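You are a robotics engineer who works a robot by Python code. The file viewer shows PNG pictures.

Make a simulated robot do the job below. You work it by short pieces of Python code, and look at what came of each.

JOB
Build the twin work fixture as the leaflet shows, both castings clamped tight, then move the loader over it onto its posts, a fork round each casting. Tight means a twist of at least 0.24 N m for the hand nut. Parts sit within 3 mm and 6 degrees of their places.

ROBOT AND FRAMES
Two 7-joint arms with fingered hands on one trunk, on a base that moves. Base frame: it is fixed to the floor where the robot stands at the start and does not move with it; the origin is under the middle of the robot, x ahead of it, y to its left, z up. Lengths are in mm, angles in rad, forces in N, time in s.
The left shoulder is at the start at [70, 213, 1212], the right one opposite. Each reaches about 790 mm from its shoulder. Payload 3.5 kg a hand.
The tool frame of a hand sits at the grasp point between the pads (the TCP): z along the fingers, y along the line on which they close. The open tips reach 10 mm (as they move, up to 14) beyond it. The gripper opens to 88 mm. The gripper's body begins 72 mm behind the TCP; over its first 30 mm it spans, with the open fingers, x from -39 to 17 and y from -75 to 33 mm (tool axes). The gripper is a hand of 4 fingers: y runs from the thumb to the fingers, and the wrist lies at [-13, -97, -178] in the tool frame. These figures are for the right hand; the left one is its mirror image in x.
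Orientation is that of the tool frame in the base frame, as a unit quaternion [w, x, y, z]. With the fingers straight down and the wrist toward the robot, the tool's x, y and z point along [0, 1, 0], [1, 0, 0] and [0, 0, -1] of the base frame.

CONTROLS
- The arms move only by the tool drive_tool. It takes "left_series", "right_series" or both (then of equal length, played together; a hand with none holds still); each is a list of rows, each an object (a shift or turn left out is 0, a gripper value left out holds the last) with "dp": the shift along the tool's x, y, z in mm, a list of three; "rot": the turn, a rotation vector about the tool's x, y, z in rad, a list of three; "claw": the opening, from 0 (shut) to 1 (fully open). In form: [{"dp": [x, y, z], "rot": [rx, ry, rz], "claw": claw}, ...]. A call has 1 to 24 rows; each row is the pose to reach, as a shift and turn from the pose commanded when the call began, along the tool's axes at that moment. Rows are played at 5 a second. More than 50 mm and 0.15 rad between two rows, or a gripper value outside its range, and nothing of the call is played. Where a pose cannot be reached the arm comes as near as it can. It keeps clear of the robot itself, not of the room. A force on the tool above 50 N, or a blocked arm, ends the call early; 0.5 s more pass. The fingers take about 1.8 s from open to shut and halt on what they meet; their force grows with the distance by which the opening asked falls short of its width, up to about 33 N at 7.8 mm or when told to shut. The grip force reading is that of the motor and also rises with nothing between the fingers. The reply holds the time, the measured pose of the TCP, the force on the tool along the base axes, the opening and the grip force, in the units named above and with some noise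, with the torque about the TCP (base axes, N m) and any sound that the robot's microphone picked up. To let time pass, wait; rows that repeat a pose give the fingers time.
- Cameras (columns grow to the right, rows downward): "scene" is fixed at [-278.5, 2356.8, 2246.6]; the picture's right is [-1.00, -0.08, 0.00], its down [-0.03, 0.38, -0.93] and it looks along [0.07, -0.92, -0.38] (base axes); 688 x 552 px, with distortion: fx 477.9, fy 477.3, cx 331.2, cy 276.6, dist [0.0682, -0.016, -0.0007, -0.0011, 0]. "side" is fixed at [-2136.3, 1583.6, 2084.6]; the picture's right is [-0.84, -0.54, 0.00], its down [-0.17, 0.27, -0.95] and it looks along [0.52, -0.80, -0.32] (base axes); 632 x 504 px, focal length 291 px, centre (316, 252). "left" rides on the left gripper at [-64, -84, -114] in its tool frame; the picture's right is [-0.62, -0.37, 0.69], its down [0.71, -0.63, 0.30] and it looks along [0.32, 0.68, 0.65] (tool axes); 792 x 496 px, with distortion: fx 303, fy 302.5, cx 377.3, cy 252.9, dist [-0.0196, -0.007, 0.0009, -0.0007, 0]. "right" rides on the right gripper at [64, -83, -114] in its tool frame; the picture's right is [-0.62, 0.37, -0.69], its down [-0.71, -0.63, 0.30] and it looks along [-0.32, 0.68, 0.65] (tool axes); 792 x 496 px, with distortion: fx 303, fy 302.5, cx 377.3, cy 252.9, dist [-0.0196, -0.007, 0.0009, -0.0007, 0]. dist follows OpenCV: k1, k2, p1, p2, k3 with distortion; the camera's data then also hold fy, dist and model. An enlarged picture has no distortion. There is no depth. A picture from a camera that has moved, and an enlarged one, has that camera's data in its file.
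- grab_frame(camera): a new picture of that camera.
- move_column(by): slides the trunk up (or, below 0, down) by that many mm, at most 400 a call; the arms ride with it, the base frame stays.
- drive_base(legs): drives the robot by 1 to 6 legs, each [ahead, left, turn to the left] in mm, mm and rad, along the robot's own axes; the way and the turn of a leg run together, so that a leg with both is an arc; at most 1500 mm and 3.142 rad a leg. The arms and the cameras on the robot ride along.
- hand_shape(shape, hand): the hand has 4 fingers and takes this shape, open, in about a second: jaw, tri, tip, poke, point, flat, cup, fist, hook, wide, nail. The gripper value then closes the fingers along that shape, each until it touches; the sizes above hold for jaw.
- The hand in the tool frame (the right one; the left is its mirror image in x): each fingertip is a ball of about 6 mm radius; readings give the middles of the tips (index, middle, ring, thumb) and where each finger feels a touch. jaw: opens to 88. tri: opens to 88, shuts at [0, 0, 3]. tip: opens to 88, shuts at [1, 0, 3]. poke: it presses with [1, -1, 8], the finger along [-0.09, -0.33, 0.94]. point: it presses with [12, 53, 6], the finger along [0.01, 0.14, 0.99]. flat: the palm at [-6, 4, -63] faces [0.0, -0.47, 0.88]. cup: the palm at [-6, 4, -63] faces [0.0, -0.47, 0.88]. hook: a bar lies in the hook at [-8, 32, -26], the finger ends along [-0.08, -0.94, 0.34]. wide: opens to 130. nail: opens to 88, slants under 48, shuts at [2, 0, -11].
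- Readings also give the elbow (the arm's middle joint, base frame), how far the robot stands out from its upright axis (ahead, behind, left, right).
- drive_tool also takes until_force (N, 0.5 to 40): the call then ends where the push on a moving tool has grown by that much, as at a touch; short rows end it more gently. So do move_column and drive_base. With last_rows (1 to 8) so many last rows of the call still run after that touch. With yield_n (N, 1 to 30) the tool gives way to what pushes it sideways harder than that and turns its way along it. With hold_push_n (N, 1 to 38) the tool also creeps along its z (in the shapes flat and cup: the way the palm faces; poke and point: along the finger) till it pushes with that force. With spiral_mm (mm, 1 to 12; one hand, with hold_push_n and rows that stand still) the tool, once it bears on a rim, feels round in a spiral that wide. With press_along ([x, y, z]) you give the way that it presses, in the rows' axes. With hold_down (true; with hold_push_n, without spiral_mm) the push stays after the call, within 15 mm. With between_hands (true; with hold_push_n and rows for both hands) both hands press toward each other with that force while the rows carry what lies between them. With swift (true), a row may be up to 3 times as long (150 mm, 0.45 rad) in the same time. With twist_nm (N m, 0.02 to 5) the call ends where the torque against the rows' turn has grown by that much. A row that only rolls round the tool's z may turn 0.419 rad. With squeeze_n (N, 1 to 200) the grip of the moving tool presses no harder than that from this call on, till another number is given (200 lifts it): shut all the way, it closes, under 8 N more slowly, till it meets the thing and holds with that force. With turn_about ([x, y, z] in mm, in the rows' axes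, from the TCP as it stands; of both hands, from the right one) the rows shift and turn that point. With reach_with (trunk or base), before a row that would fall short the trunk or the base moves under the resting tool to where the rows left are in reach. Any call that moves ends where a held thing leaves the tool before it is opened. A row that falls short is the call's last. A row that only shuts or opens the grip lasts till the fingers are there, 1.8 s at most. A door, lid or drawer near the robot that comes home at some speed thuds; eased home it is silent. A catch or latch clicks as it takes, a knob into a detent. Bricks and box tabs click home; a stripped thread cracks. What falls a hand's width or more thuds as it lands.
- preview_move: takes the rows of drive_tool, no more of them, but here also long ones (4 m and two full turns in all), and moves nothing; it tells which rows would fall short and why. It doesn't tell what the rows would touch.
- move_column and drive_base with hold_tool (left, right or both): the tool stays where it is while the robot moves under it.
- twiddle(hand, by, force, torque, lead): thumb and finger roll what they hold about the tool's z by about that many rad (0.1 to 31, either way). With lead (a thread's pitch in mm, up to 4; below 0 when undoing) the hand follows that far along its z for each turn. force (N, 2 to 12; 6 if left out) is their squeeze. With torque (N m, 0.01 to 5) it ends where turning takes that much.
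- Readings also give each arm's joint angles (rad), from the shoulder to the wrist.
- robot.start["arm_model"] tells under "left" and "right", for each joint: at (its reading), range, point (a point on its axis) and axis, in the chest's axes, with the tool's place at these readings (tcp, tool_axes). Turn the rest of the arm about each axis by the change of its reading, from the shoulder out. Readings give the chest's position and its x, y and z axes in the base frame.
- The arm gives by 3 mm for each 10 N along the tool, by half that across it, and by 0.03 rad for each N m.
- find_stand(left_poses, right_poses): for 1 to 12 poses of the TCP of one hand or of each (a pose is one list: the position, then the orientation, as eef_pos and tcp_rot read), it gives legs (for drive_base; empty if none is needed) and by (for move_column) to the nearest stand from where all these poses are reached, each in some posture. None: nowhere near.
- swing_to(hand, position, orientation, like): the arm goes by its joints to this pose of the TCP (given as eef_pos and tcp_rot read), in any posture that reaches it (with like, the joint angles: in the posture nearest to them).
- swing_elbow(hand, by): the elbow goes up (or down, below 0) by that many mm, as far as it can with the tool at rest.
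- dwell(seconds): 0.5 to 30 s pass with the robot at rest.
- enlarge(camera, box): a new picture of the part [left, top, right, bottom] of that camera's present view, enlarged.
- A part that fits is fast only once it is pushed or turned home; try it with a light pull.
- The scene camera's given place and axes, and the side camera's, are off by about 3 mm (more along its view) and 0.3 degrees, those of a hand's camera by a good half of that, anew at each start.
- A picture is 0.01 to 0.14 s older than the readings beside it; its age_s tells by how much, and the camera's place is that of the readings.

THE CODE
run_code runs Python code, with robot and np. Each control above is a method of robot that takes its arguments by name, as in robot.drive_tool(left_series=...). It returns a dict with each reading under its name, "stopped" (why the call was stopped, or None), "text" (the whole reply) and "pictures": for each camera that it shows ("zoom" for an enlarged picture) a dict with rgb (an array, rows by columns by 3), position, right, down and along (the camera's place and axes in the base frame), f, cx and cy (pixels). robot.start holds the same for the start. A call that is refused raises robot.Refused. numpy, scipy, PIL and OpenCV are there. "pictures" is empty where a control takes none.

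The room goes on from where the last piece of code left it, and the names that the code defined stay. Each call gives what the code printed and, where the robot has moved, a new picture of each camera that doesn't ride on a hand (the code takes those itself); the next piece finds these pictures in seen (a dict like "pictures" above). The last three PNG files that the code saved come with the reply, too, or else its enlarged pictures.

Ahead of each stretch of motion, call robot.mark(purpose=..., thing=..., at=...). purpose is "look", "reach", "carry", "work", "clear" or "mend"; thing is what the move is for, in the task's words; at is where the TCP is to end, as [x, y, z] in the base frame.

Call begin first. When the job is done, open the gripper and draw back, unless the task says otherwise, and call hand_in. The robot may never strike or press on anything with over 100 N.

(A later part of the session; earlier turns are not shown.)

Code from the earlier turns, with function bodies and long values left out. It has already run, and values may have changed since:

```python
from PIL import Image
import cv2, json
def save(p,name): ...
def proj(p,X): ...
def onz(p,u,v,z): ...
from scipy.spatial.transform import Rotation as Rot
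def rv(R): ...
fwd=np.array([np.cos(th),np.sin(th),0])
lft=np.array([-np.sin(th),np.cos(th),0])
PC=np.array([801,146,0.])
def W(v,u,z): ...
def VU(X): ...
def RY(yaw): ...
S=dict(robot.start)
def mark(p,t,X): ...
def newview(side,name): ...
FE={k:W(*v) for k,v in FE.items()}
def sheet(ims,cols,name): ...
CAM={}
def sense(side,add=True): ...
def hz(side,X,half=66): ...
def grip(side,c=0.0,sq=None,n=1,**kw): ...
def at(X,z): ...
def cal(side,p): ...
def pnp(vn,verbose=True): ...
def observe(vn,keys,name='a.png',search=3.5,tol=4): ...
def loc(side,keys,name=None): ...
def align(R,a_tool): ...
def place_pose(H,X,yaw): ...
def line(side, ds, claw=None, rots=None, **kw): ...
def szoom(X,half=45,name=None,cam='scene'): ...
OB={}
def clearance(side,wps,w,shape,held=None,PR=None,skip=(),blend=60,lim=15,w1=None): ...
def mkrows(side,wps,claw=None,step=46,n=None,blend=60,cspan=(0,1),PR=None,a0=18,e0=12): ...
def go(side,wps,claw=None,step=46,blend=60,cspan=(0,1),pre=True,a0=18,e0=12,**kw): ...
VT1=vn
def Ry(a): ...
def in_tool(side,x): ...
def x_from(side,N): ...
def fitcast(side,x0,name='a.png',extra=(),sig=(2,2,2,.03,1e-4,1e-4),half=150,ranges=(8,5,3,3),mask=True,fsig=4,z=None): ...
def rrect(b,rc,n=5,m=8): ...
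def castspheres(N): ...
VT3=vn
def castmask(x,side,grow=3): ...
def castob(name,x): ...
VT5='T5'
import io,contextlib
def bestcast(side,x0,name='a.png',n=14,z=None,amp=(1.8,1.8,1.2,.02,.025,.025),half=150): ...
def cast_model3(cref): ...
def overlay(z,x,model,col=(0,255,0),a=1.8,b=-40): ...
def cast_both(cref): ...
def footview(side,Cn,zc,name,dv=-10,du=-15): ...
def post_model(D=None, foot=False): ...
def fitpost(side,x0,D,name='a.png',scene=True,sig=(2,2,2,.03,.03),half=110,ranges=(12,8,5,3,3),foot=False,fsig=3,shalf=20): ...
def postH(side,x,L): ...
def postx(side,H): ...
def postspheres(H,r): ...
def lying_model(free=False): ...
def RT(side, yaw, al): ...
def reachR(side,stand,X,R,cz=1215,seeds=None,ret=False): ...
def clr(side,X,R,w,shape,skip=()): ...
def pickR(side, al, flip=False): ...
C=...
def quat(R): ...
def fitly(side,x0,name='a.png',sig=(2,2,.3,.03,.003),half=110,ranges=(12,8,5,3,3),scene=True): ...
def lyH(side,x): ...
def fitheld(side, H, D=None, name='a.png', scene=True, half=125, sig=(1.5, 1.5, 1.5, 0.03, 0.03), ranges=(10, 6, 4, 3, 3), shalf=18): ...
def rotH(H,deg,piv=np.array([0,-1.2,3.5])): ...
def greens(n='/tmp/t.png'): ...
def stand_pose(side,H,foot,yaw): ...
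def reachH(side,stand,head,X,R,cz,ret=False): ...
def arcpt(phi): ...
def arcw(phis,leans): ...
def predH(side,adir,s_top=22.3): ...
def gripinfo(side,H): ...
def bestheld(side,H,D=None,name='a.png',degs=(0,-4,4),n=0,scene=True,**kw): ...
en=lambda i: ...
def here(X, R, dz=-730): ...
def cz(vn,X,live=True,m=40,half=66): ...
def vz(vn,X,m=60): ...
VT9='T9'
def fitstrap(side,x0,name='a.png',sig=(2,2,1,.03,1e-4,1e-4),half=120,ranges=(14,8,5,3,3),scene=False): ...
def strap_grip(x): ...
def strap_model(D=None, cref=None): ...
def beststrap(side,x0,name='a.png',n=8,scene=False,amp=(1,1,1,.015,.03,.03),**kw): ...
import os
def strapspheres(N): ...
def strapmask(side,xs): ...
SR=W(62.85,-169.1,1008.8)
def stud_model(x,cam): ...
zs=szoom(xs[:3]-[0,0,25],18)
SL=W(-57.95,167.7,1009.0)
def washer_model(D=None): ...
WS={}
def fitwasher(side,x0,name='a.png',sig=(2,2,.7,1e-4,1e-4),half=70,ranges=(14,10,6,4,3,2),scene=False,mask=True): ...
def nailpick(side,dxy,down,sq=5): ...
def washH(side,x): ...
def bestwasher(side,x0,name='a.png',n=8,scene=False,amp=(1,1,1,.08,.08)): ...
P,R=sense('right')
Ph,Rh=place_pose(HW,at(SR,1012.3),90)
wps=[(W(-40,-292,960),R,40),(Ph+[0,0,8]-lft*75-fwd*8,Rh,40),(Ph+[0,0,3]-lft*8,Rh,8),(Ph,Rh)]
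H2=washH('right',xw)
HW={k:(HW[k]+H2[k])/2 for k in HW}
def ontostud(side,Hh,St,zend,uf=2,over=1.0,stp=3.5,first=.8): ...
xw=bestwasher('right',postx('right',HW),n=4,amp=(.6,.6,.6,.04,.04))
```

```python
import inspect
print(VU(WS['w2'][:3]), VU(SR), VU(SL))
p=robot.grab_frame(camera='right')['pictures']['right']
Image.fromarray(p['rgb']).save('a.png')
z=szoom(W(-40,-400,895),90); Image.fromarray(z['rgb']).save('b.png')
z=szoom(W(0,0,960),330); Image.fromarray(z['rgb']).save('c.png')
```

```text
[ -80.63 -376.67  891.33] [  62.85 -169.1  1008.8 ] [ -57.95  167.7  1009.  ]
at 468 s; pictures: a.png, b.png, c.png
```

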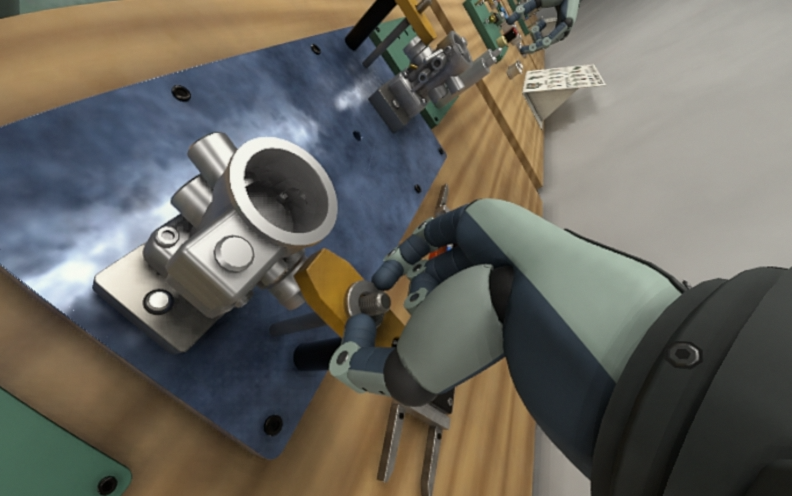

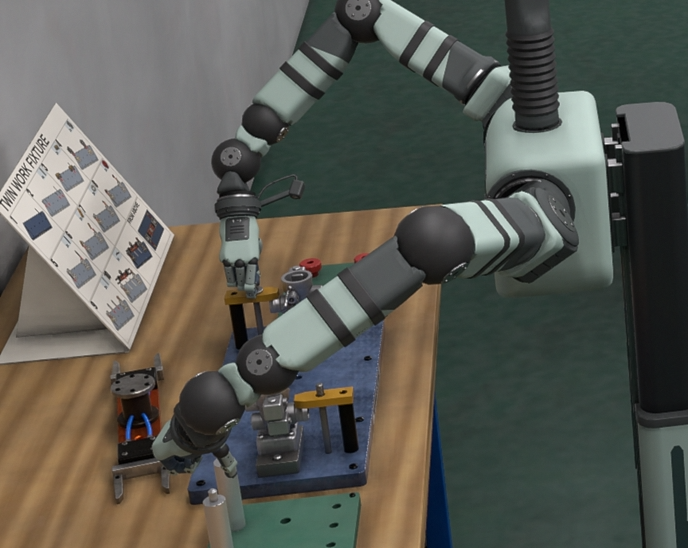

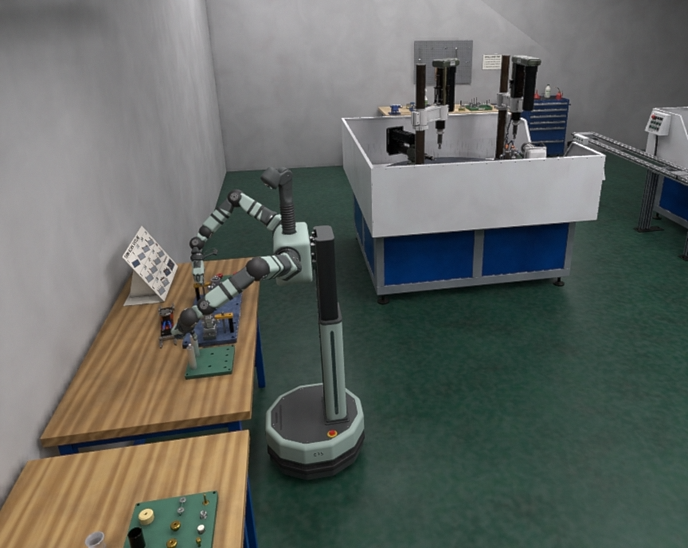

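```python
ims=[]
for vn in [VT1,VT3,VT5,VT9]:
    for X in [W(-80.6,-376.7,892),W(-73.4,-432.9,900),W(15,-435,900)]:
        z=vz(vn,X)
        if z is None: ims.append(np.zeros((300,400,3),np.uint8)); print(vn,'none'); continue
        u=proj(z,X)[0]; im=np.pad(np.asarray(z['rgb']).astype(np.uint8),((150,150),(200,200),(0,0)))
        ims.append(im[int(u[1]):int(u[1])+300,int(u[0]):int(u[0])+400]); print(vn,VU(z['position']),z['f'])
sheet(ims,3,'a.png')
print({k:v for k,v in OB.items()}.keys())
```

```text
L27 [ -96.05 -172.09 1057.83] 1509.0
L27 none
L27 [ -96.05 -172.09 1057.83] 2059.3
R47 [  33.04 -281.58 1132.33] 1579.0
R47 [  33.04 -281.58 1132.33] 1776.4
R47 none
T5 [ -26.81 -295.06 1169.93] 1754.7
T5 [ -26.81 -295.06 1169.93] 1796.1
T5 [ -26.81 -295.06 1169.93] 1789.3
T9 [ -70.04 -386.9  1048.42] 1333.2
T9 none
T9 none
dict_keys(['studL', 'studR', 'post1', 'post2', 'plate', 'trayL', 'bench', 'loader', 'flange', 'castL', 'castR', 'leaflet', 'wall', 'trayR', 'nutA', 'nutB', 'nestL', 'bossL', 'nestR', 'bossR', 'castR_base', 'castR_blk', 'castR_spg', 'castR_cyl', 'castR_pins', 'castL_base', 'castL_blk', 'castL_spg', 'castL_cyl', 'castL_pins', 'heelRp', 'heelRpin', 'heelLp', 'heelLpin', 'strapR', 'strapL', 'rib'])
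at 468 s; pictures: a.png
```

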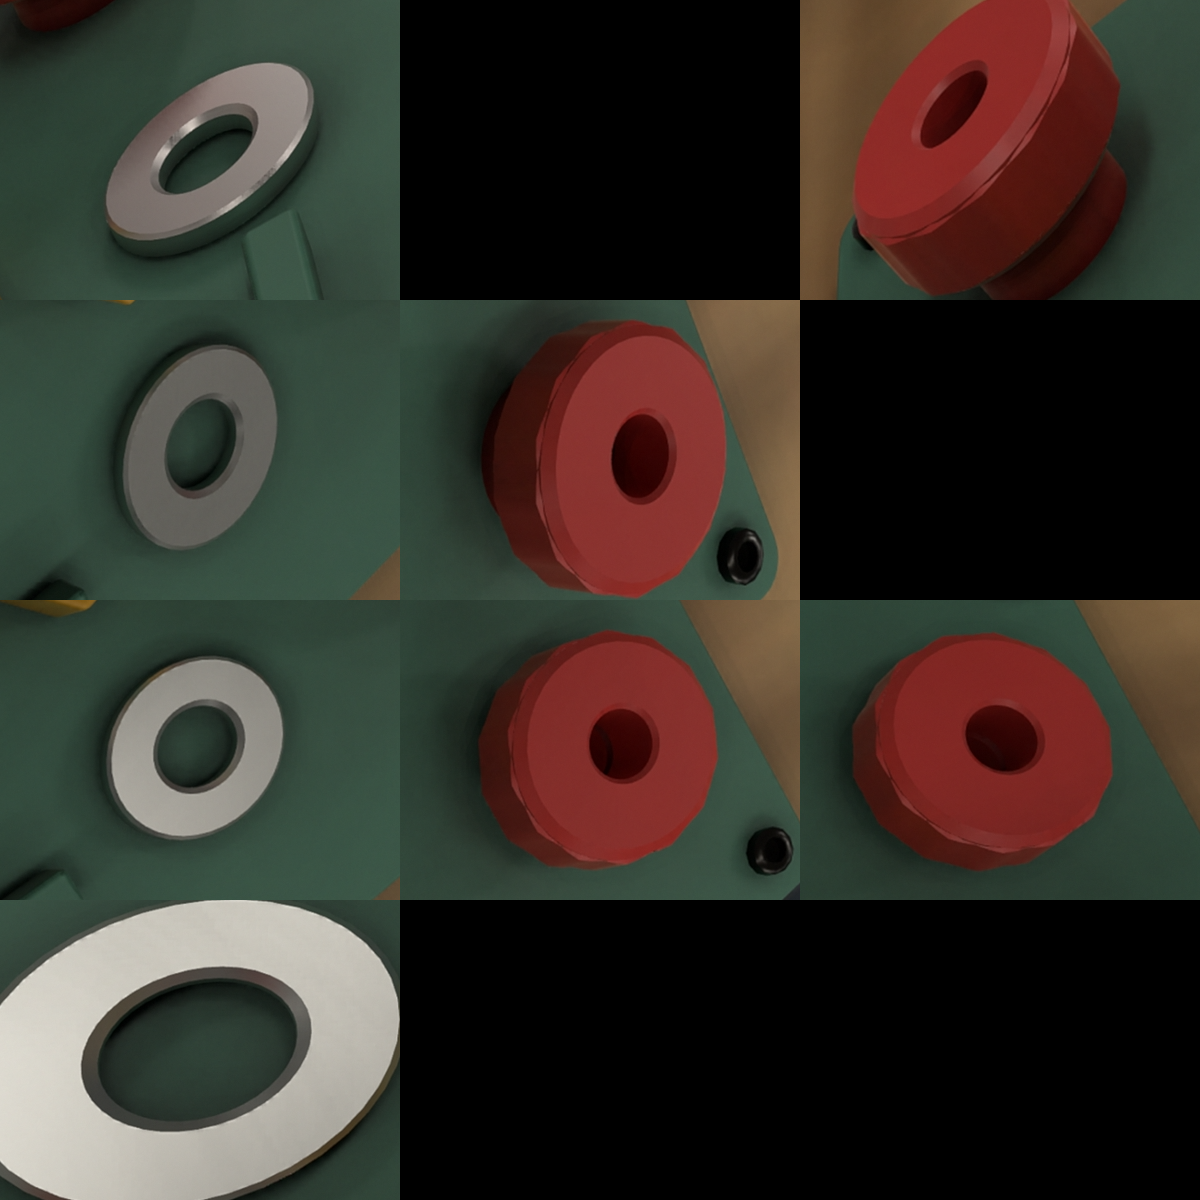

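```python
P,R=sense('right'); w2=WS['w2'][:3]
R2=RY(48); T2=at(w2,883.5)-at(R2@np.array([1.0,0,0]),0)
wps=[(P+[0,0,38],R),(W(35,-260,1035),RY(76)),(at(T2,965),R2),(at(T2,903),R2)]
clearance('right',wps,34,'tip',skip=('studR','strapR'),blend=40)
rows=mkrows('right',wps,None,46,None,40,a0=10); print(len(rows), robot.preview_move(right_series=rows)['text'][:300])
mark('clear','washer',P+[0,0,38])
r=grip('right',34/88)
p=robot.grab_frame(camera='right')['pictures']['right']; z=hz('right',at(SR,997),60); save(z,'a.png')
```

```text
clearance {'trayR': (7.0, '100%', [0, 22, 2]), 'rib': (14.4, '100%', [0, 22, 2])}
12 every row is in reach
right fingertips at the last pose, as now bent (base frame): [[840.0, -225.0, 912.0], [842.0, -243.0, 950.0], [854.0, -251.0, 956.0], [827.0, -253.0, 913.0]]
right vuz [  64.01 -168.25  989.45] yaw 90.1 tilt [ 0.19 -1.09] F [-0.18 -0.26 -0.2 ] M [-0.01, -0.02, 0.02] w 33.8 gf 0.0 stop: None t 469.1
    right_mean force : [0.27, -0.07, 0.13]
[[0.3, 22.5, -10.3], [-7.1, -3.1, -39.7], [-21.1, -5.7, -46.9], [0.6, -24.2, -11.2]]
at 469 s; pictures: scene, side, a.png
```

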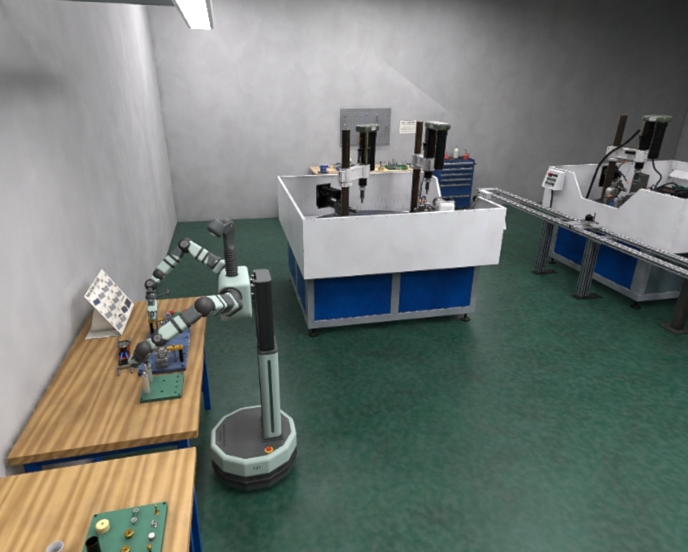

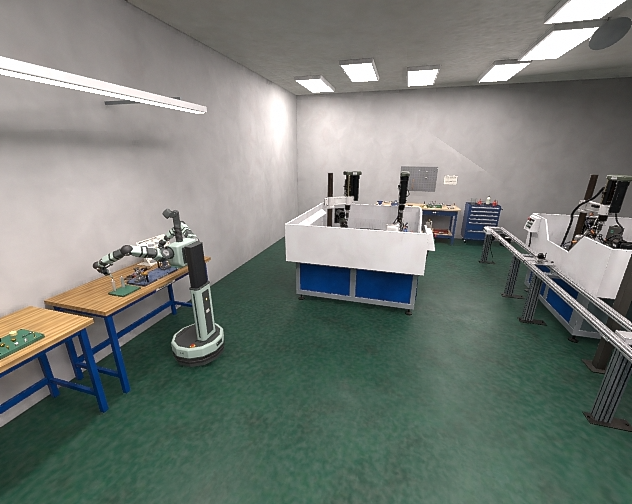

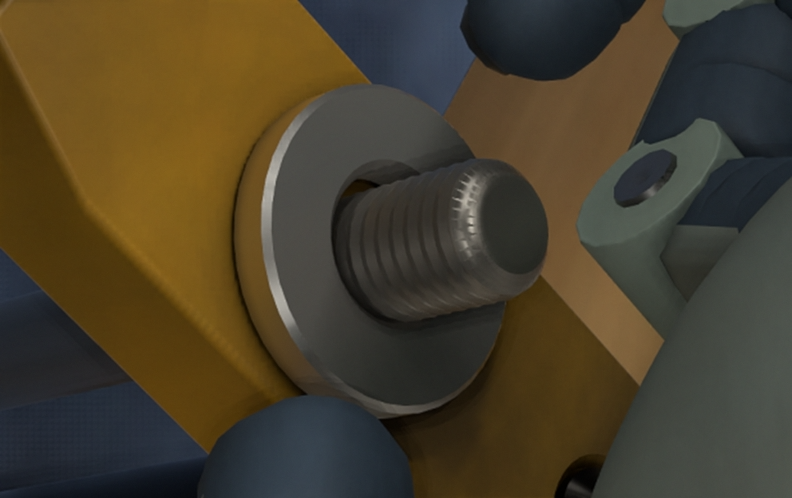

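```python
ZTH=z
P,R=sense('right')
wps=[(P+[0,0,38],R),(W(35,-260,1035),RY(76)),(at(T2,965),R2),(at(T2,903),R2)]
mark('reach','washer',at(T2,903))
r=go('right',wps,blend=40,a0=10,e0=9)
xw=bestwasher('right',np.r_[w2,0,0],'a.png',n=4)
p=CAM['right']; save(p,'b.png')
```

```text
right vuz [ -78.09 -376.75  903.1 ] yaw 48.2 tilt [0.04 0.36] F [-0.29  0.09 -1.  ] M [-0.03, 0.01, -0.01] w 33.8 gf 0.2 stop: None t 472.6
[220, 205, 160, 125]
washer [ -79.12 -375.62  890.2 ] tilt [ 7.77 -8.61] sd [0.36 0.21 0.53] [0.84 0.71] []
 washer [ -78.65 -375.78  889.13] tilt [  0.75 -11.75] sd [0.36 0.2  0.53] [0.77 0.71] []
at 473 s; pictures: scene, side, a.png, b.png
```

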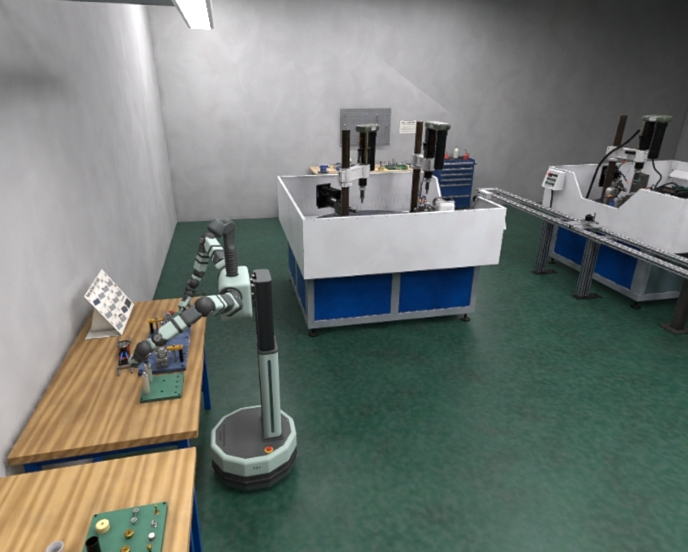

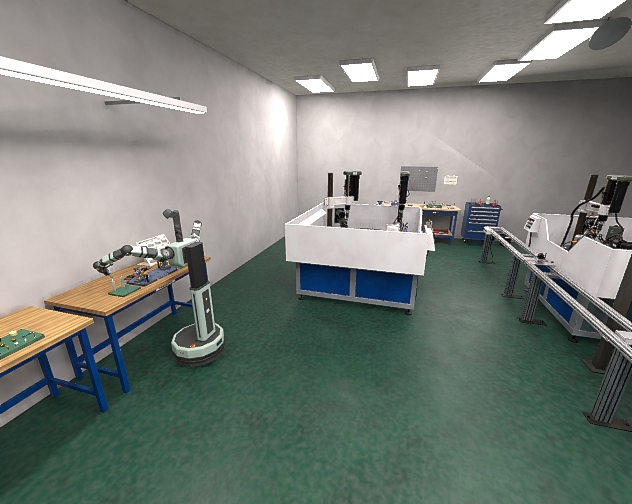

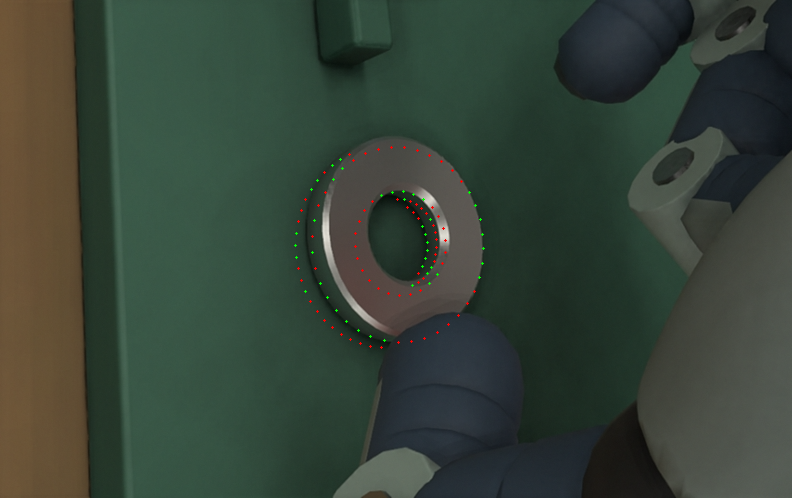

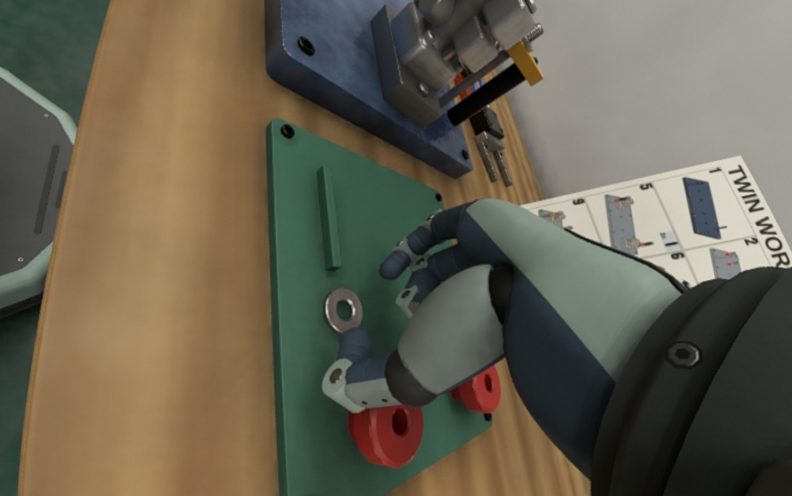

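```python
z=hz('right',w2,90)
C=onz(z,np.array([408,238.]),892); C=np.ravel(C); print(VU(C))
xw=fitwasher('right',np.r_[C,0,0],'a.png',sig=(2,2,.5,1e-4,1e-4),half=90,ranges=(8,6,4,3,2))
P,R=sense('right'); print('tool',R.T@(xw[:3]-P), 'PR',VU(P))
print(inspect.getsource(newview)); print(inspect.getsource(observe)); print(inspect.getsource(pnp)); print(list(FE.keys()))
```

```text
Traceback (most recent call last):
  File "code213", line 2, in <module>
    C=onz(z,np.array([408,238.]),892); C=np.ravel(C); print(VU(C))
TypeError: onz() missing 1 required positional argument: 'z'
at 473 s; pictures: 2082_zoom.png
```

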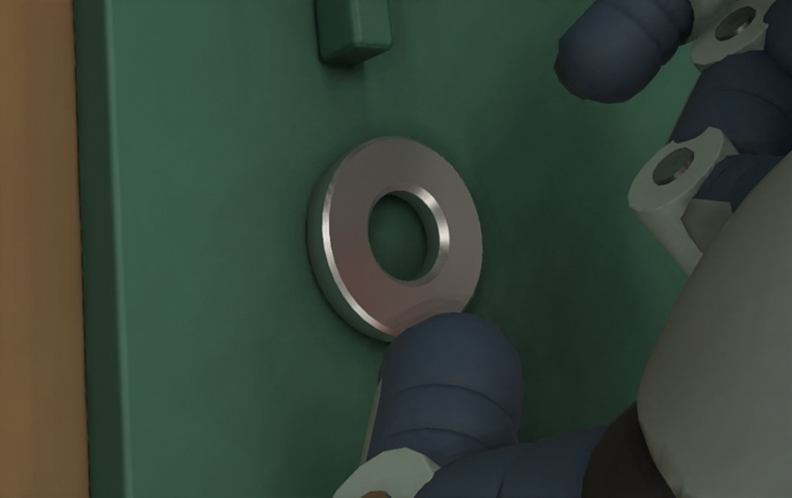

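```python
C=np.ravel(onz(z,408,236,892)); print(VU(C))
xw=fitwasher('right',np.r_[C,0,0],'a.png',sig=(2,2,.5,1e-4,1e-4),half=90,ranges=(8,6,4,3,2))
P,R=sense('right'); print('tool',R.T@(xw[:3]-P), 'PR',VU(P))
print(list(FE.keys()))
```

```text
[ -79.41 -375.18  892.  ]
washer [ -79.57 -374.97  892.43] tilt [-0.  0.] sd [0.13 0.08 0.18] [0.01 0.01] []
tool [ 2.26  0.28 10.68] PR [ -78.09 -376.75  903.1 ]
['hLo', 'hLi', 'postL', 'postR', 'hRi', 'hRo', 'heelL', 'heelR', 'bNL', 'bFL', 'bNl', 'bFl', 'bNr', 'bFr', 'bNR', 'bFR', 'd1', 'd2', 'd3', 'd4', 'studL', 'studR']
at 473 s; pictures: a.png
```

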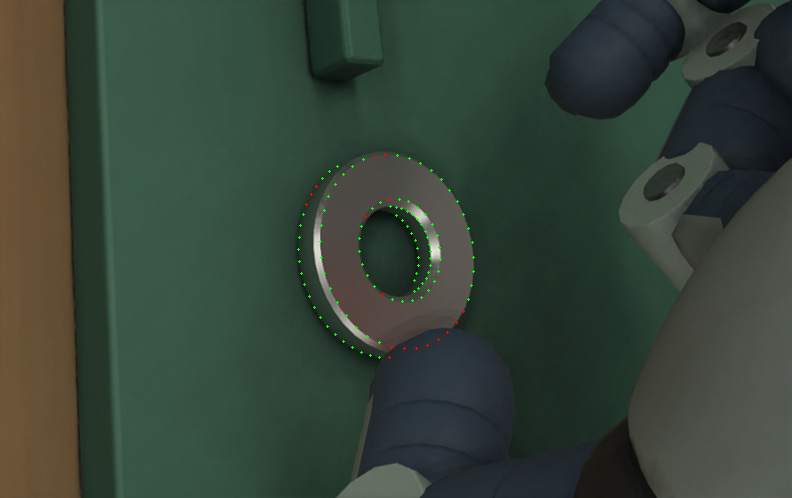

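```python
NA=W(-73.4,-432.9,900); NB=W(15,-435,900)
ZN=[hz('right',NA,66),hz('right',NB,66)]
sheet([np.asarray(q['rgb']).astype(np.uint8) for q in ZN],2,'b.png')
P,R=sense('right'); d=R@np.array([1.1,0.9,0]); d[2]=0
mark('reach','washer',at(P+d,883.5))
r=nailpick('right',d,22)
x=bestwasher('right',np.r_[xw[:3],0,0],'a.png',n=5); HW2=washH('right',x); print(HW2)
```

```text
right vuz [ -80.63 -374.57  883.64] yaw 48.0 tilt [0.16 0.44] F [ 0.35  0.1  -0.3 ] M [0.01, 0.01, 0.06] w 34.1 gf 0.1 stop: stopped in row 6 (right hand): the force on the tool changed by as much as was asked; the commanded pose now lies on the row's line, as far along as the tool got t 474.5
    right_touch : [[3.9, 20.8, -3.5], None, None, None]
    stopped in row 6 (right hand) : the force on the tool changed by as much as was asked; the commanded pose now lies on the row's line, as far along as the tool got
[[1.0, 23.8, -11.0], [-7.1, -3.1, -39.7], [-21.1, -5.7, -46.9], [0.6, -24.2, -11.2]]
right vuz [ -80.07 -374.79  884.01] yaw 48.1 tilt [0.19 0.51] F [-0.36  0.53  3.7 ] M [-0.01, -0.03, 0.01] w 19.0 gf 4.9 stop: None t 476.5
    right_mean force : [-0.04, -0.05, 4.01]
    right_touch : [[0.5, 10.6, -6.2], None, None, [0.0, -12.9, -7.5]]
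[[1.5, 14.8, -10.6], [-6.8, -2.3, -47.3], [-21.5, -4.7, -53.4], [1.5, -16.5, -12.2]]
[295, 290, 280, 150, 140]
washer [ -79.58 -374.84  891.93] tilt [ 0.4  -0.01] sd [0.51 0.32 0.61] [0.54 0.43] []
 washer [ -79.58 -374.84  891.9 ] tilt [-0.01 -0.15] sd [0.52 0.32 0.62] [0.53 0.43] []
{'a': array([-0., -0.,  1.]), 'top': array([-0.37,  0.36, -7.92]), 'bot': array([-0.38,  0.35, -3.92])}
at 477 s; pictures: scene, side, b.png, a.png
```

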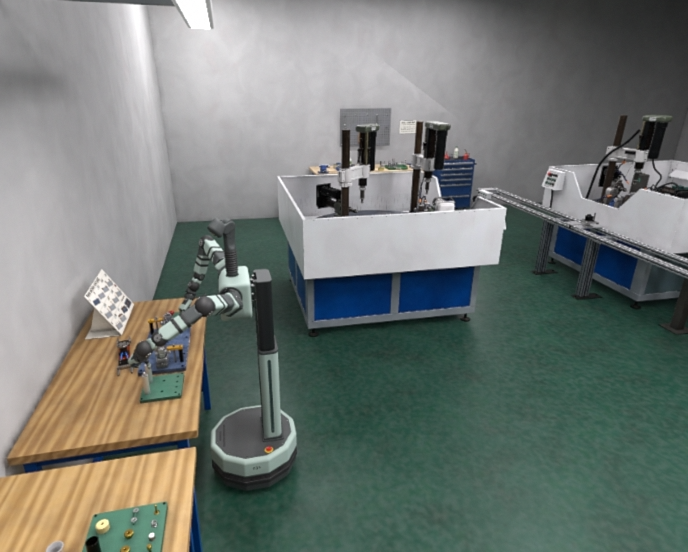

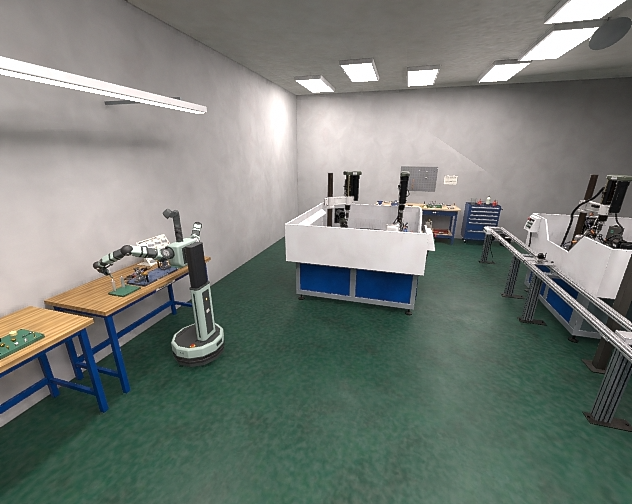

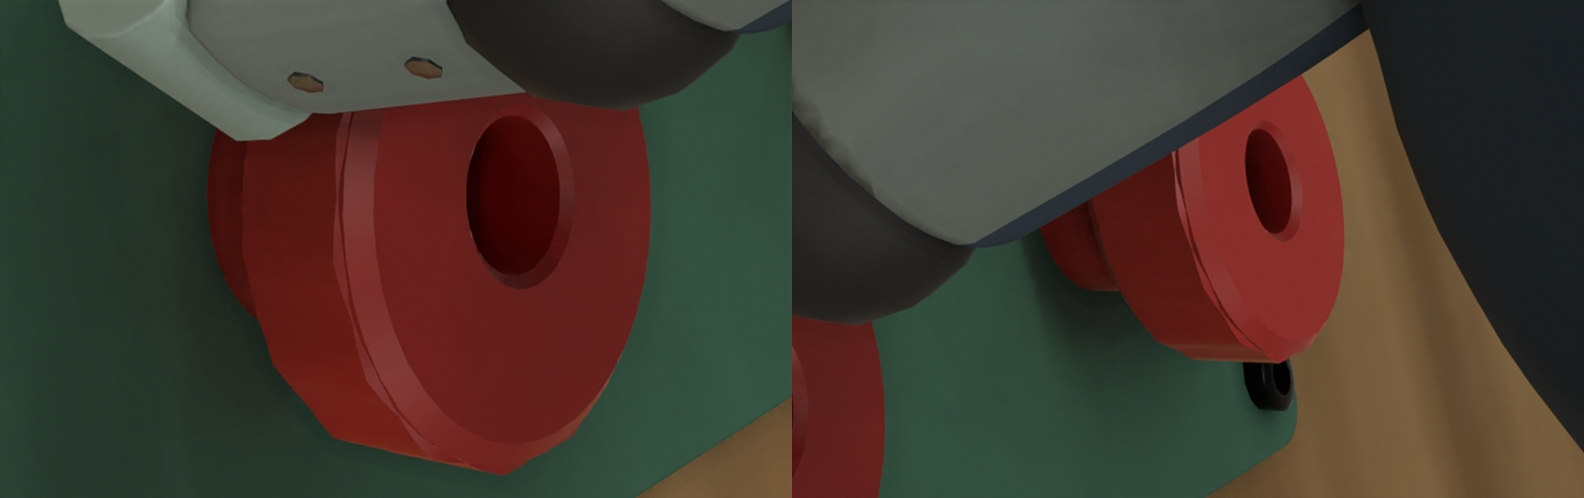

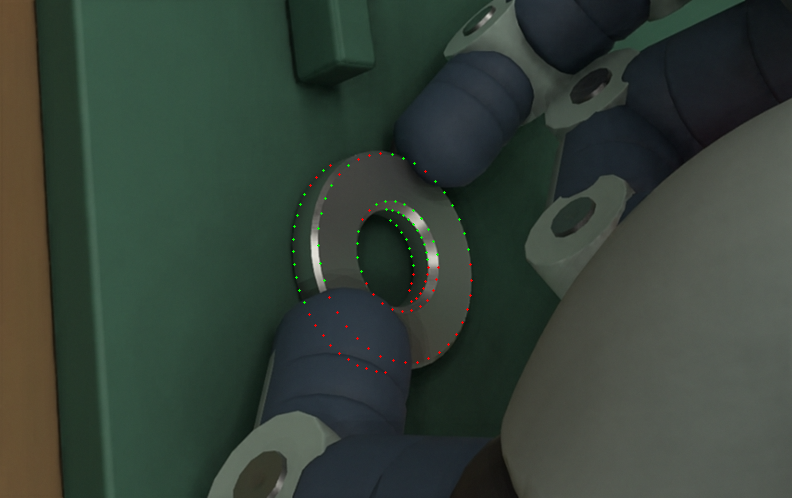

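```python
P,R=sense('right')
Rt=RY(90); Tt=at(SL,1009+12)-Rt@HW2['bot']
mark('carry','washer',Tt)
r=line('right',[[0,0,z_] for z_ in (5,13,21,29)])
P,R=sense('right'); x=bestwasher('right',np.r_[P+R@HW2['top'],0,0],'a.png',n=6); HW2=washH('right',x); print(HW2, S.get('right_touch'))
ZN+= [hz('right',at(NA,905),66),hz('right',at(NB,905),50)]
sheet([np.asarray(q['rgb']).astype(np.uint8) for q in ZN[2:]],2,'b.png')
wps=[(W(-80,-365,985),RY(52)),(W(-70,-290,1045),RY(65)),(W(-60,60,1050),Rt),(at(Tt,1040),Rt),(Tt,Rt)]
clearance('right',wps,19,'tip',blend=40)
rows=mkrows('right',wps,None,46,None,40,a0=12); print(len(rows), robot.preview_move(right_series=rows)['text'][:300])
```

```text
right vuz [ -80.9  -374.41  911.08] yaw 48.1 tilt [0.03 0.4 ] F [-0.46 -0.8  -0.1 ] M [0.01, 0.04, -0.04] w 17.5 gf 2.6 stop: None t 477.8
    right_touch : [[0.3, 9.9, -5.7], None, None, [0.6, -12.4, -4.7]]
[315, 310, 165, 155, 145, 120]
washer [ -81.19 -375.01  918.52] tilt [ 0.69 -1.72] sd [0.44 0.28 0.55] [0.54 0.41] []
 washer [ -81.23 -375.03  918.54] tilt [ 0.69 -1.74] sd [0.46 0.29 0.56] [0.53 0.42] []
{'a': array([-0.03,  0.02,  1.  ]), 'top': array([-0.15, -0.6 , -7.45]), 'bot': array([-0.26, -0.53, -3.45])} [[0.3, 9.9, -5.7], None, None, [0.6, -12.4, -4.7]]
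clearance {'trayR': (15.0, '0%', [0, -15, 2]), 'studL': (4.8, '100%', [0, 15, 2])}
17 every row is in reach
right fingertips at the last pose, as now bent (base frame): [[692.0, 302.0, 1026.0], [706.0, 289.0, 1061.0], [720.0, 291.0, 1068.0], [702.0, 272.0, 1027.0]]
at 478 s; pictures: scene, side, a.png, b.png
```

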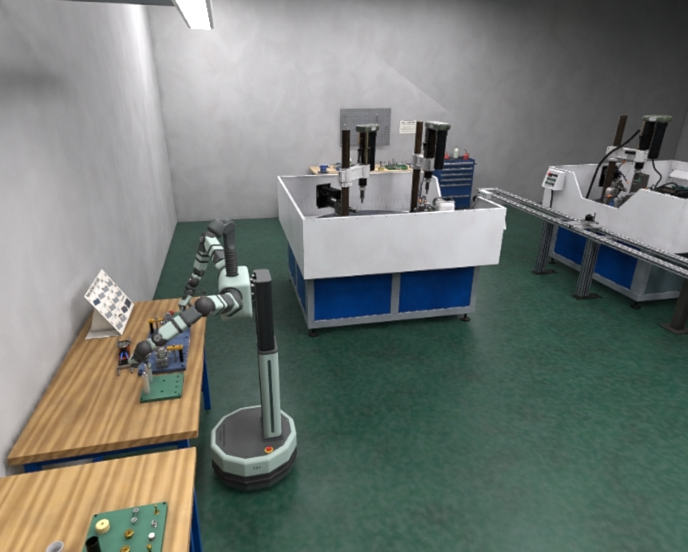

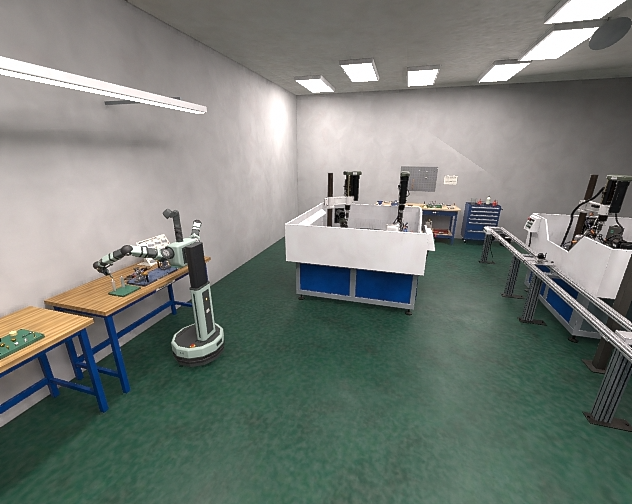

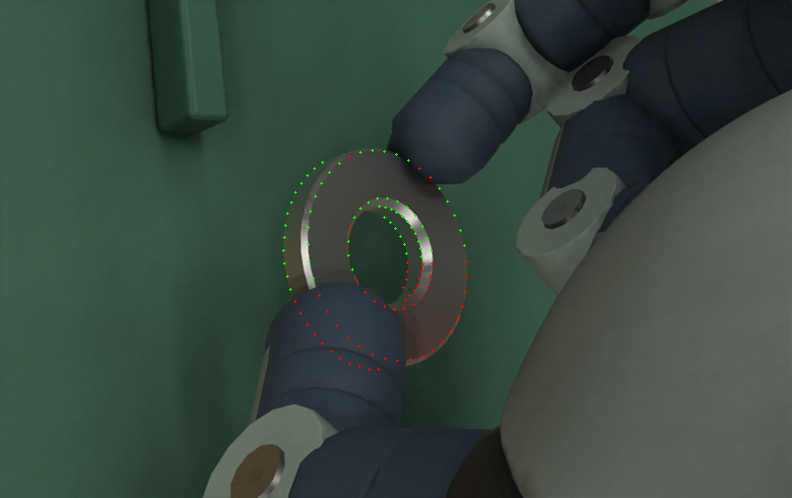

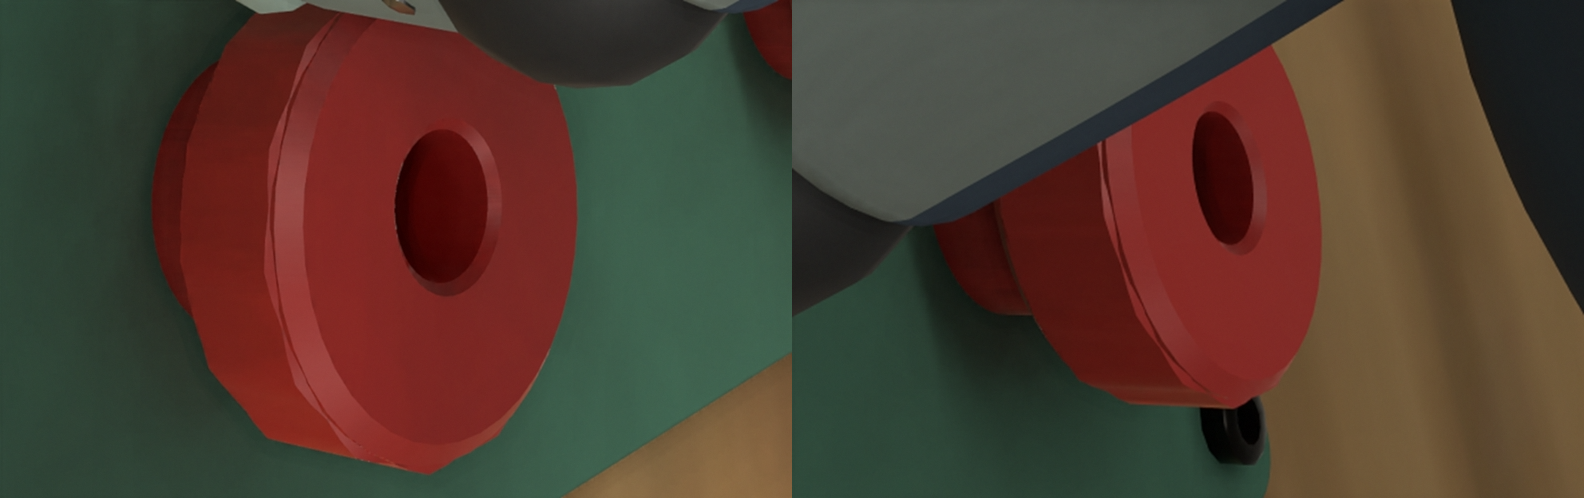

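```python
Tt=at(SL,1009+9)-Rt@HW2['bot']
wps=[(W(-80,-365,985),RY(52)),(W(-70,-290,1045),RY(65)),(W(-60,60,1050),Rt),(at(Tt,1042),Rt),(Tt,Rt)]
mark('carry','washer',Tt)
r=go('right',wps,blend=40,a0=12,e0=8)
vn=loc('right',['bNL','bFL','bNl','bFl','postL'],'b.png')
P,R=sense('right'); x=bestwasher('right',np.r_[P+R@HW2['top'],0,0],'a.png',n=6); HW2=washH('right',x); print(HW2, S.get('right_touch'))
print('bot',VU(P+R@HW2['bot']), VU(SL))
save(CAM['right'],'c.png')
```

```text
right vuz [ -67.97 -198.08 1047.64] yaw 71.7 tilt [-0.36 -0.5 ] F [ 0.79 -0.14  0.9 ] M [0.0, -0.04, -0.01] w 7.3 gf 0.0 stop: stopped in row 9 (right hand): the held thing left the tool; the commanded pose is now the measured one t 480.0
    heard : thud
    stopped in row 9 (right hand) : the held thing left the tool; the commanded pose is now the measured one
R77 corr [ 0.09  1.22 -0.11  0.08  0.47 -0.4 ] {'bFL': 0.51, 'bNl': 0.19, 'bFl': 0.01, 'postL': 0.11}
[130, 110, 100, 95, 65, 55]
washer [ -67.53 -200.08 1055.14] tilt [-4.31  4.7 ] sd [0.46 0.66 0.91] [0.75 1.04] []
 washer [ -67.03 -197.54 1055.71] tilt [-7.21 -2.34] sd [0.47 0.67 0.88] [0.87 0.92] []
{'a': array([ 0.08, -0.07,  0.99]), 'top': array([-0.66, -1.37, -7.19]), 'bot': array([-0.35, -1.64, -3.21])} None
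bot [ -67.93 -200.27 1051.17] [ -57.95  167.7  1009.  ]
at 480 s; pictures: scene, side, b.png, a.png, c.png
```

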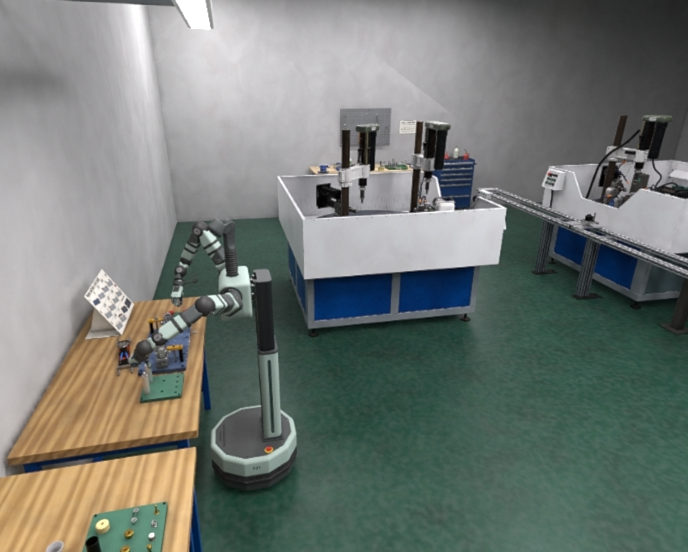

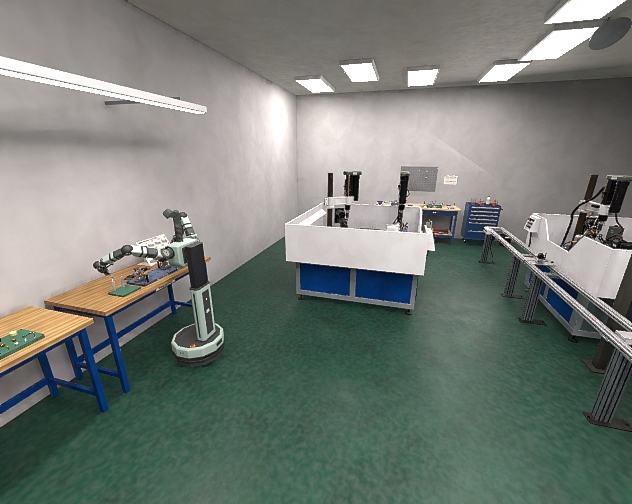

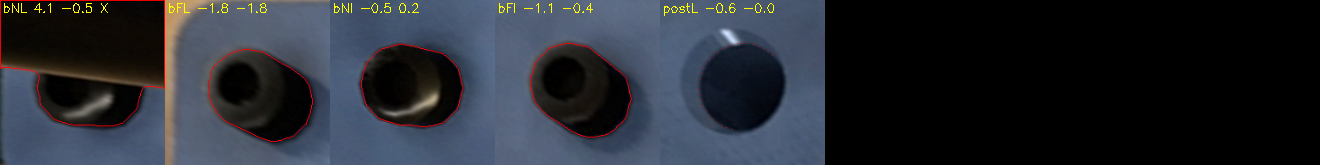

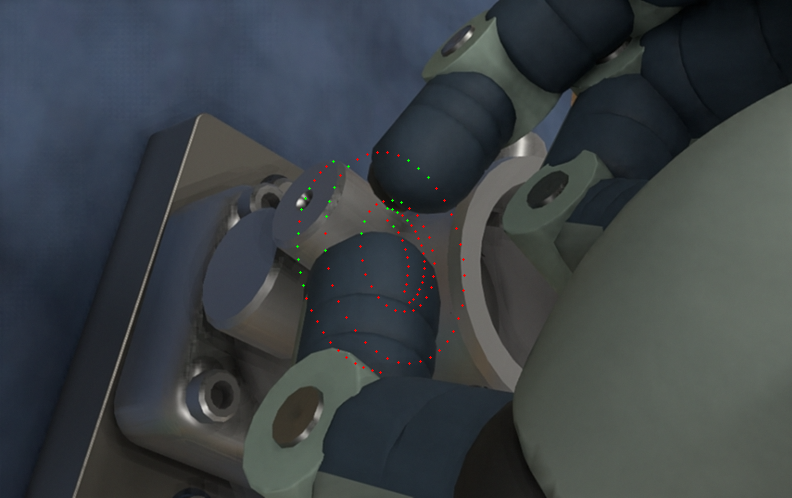

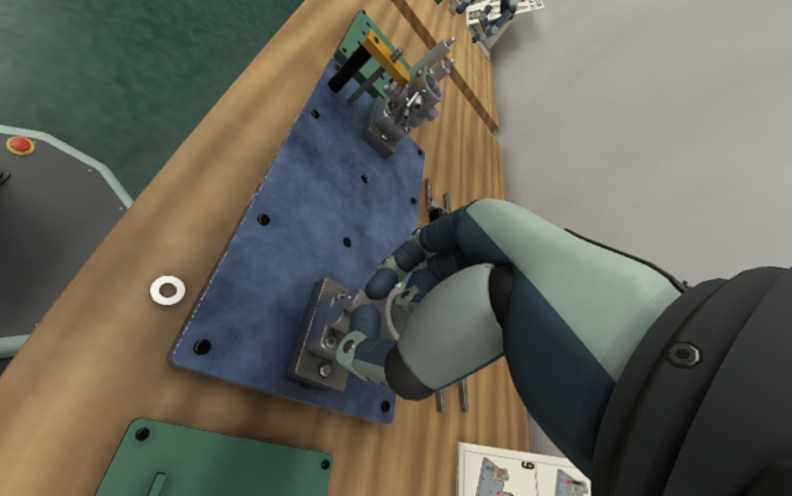

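```python
p=cal('right',CAM['right']); C=np.ravel(onz(p,167,290,884)); print(VU(C))
z=hz('right',C,60); save(z,'b.png')
xw=fitwasher('right',np.r_[C,0,0],'a.png',sig=(3,3,.5,1e-4,1e-4),half=60,ranges=(14,8,6,4,3,2),mask=False)
print(OB['plate'],OB['bench'],OB['trayR'])
print(S['right_fingertips'],S['right_grip_width'])
```

```text
[-134.9  -178.86  884.  ]
washer [-134.21 -178.75  884.74] tilt [0. 0.] sd [0.02 0.09 0.3 ] [0.01 0.01] []
('box', array([803.75, 145.91, 890.  ]), array([[ 0.96, -0.29,  0.  ],
       [ 0.29,  0.96,  0.  ],
       [ 0.  ,  0.  ,  1.  ]]), array([110. , 228. ,  12.3])) ('box', array([949.08, 191.81, 850.  ]), array([[ 0.96, -0.29,  0.  ],
       [ 0.29,  0.96,  0.  ],
       [ 0.  ,  0.  ,  1.  ]]), array([350., 700.,  28.])) ('box', array([ 882.62, -202.44,  880.  ]), array([[ 0.96, -0.3 ,  0.  ],
       [ 0.3 ,  0.96,  0.  ],
       [ 0.  ,  0.  ,  1.  ]]), array([ 88. , 100. ,   7.5]))
[[2.9, 7.3, -9.6], [-7.3, -3.3, -40.4], [-20.6, -6.3, -46.7], [2.0, -10.8, -11.1]] 7.3
at 480 s; pictures: b.png, a.png
```

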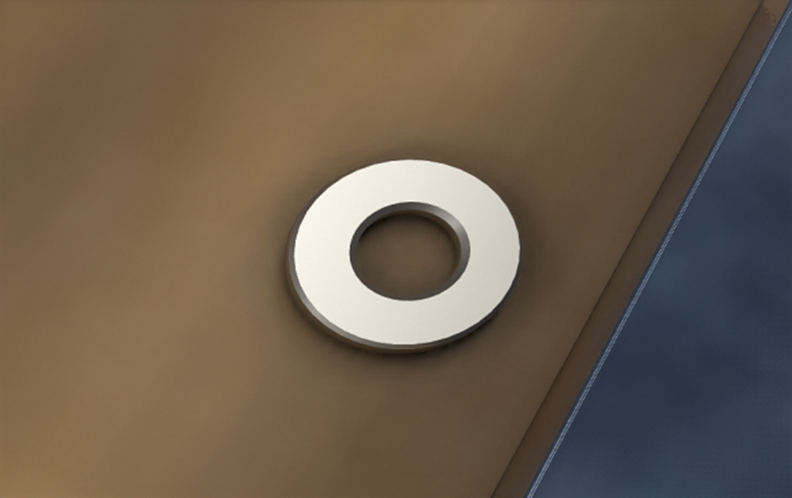

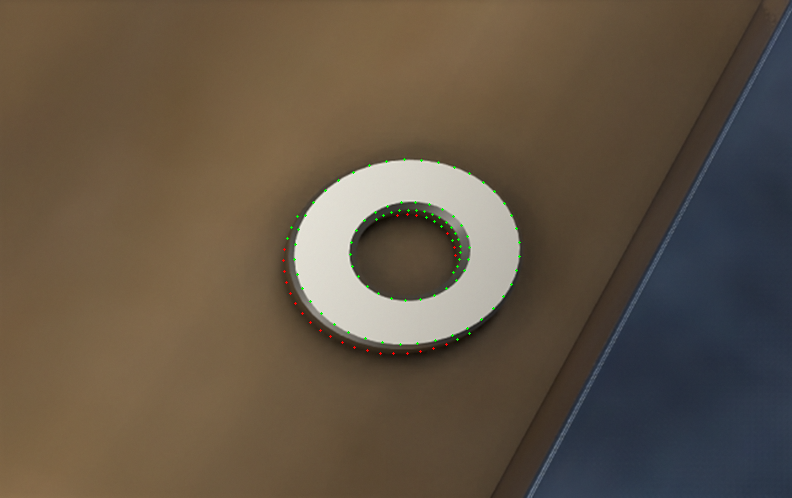

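```python
XW=xw.copy()
P,R=sense('right'); Pl,Rl=sense('left')
Xc=P+R@np.array([-10,10,-30.])
zs=[hz('left',Xc,45),szoom(Xc,25),szoom(Xc,25,cam='side'),hz('right',Xc,80)]
ims=[]
for z in zs:
    im=np.ascontiguousarray(z['rgb']).astype(np.uint8).copy()
    for t in S['right_fingertips']:
        u=proj(z,P+R@np.array(t))[0]; cv2.circle(im,(int(u[0]),int(u[1])),3,(255,255,0),-1)
    for x_ in (-9,-24):
        for q in [(x_+2,6,-30),(x_,31,-28)]:
            u=proj(z,P+R@np.array(q,float))[0]; cv2.circle(im,(int(u[0]),int(u[1])),3,(255,0,0),-1)
    ims.append(im); print(R.T@(z['position']-P))
ZH=zs
sheet(ims,2,'a.png')
```

```text
Traceback (most recent call last):
  File "code219", line 4, in <module>
    zs=[hz('left',Xc,45),szoom(Xc,25),szoom(Xc,25,cam='side'),hz('right',Xc,80)]
        ~~^^^^^^^^^^^^^^
  File "code25", line 10, in hz
    def hz(side,X,half=66): return cal(side,zoom_at(side,cal(side,CAM[side]),X,half))
                                            ~~~~~~~^^^^^^^^^^^^^^^^^^^^^^^^^^^^^^^^^
  File "code4", line 12, in zoom_at
    return zoom(cam,[max(0,u-hw),max(0,v-hh),min(W,u+hw),min(H,v+hh)],name)
  File "code2", line 3, in zoom
    r=robot.enlarge(camera=cam,box=list(map(int,box))); p=r['pictures']['zoom']
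Refused: -67 is not a number from 0 to 496
at 480 s; pictures: none, as the robot has not moved
```

```python
zs=[szoom(Xc,25),szoom(Xc,25,cam='side'),hz('right',Xc,80)]
ims=[]
for z in zs:
    im=np.ascontiguousarray(z['rgb']).astype(np.uint8).copy()
    for t in S['right_fingertips']:
        u=proj(z,P+R@np.array(t))[0]; cv2.circle(im,(int(u[0]),int(u[1])),3,(255,255,0),-1)
    for x_ in (-9,-24):
        for q in [(x_+2,6,-30),(x_,31,-28)]:
            u=proj(z,P+R@np.array(q,float))[0]; cv2.circle(im,(int(u[0]),int(u[1])),3,(255,0,0),-1)
    ims.append(im); print(R.T@(z['position']-P))
ZH=zs
sheet(ims,2,'a.png')
```

```text
[ 1121.6   2386.17 -1219.02]
[ 2965.89  1580.39 -1045.96]
[  64.15  -82.45 -112.43]
at 480 s; pictures: a.png
```

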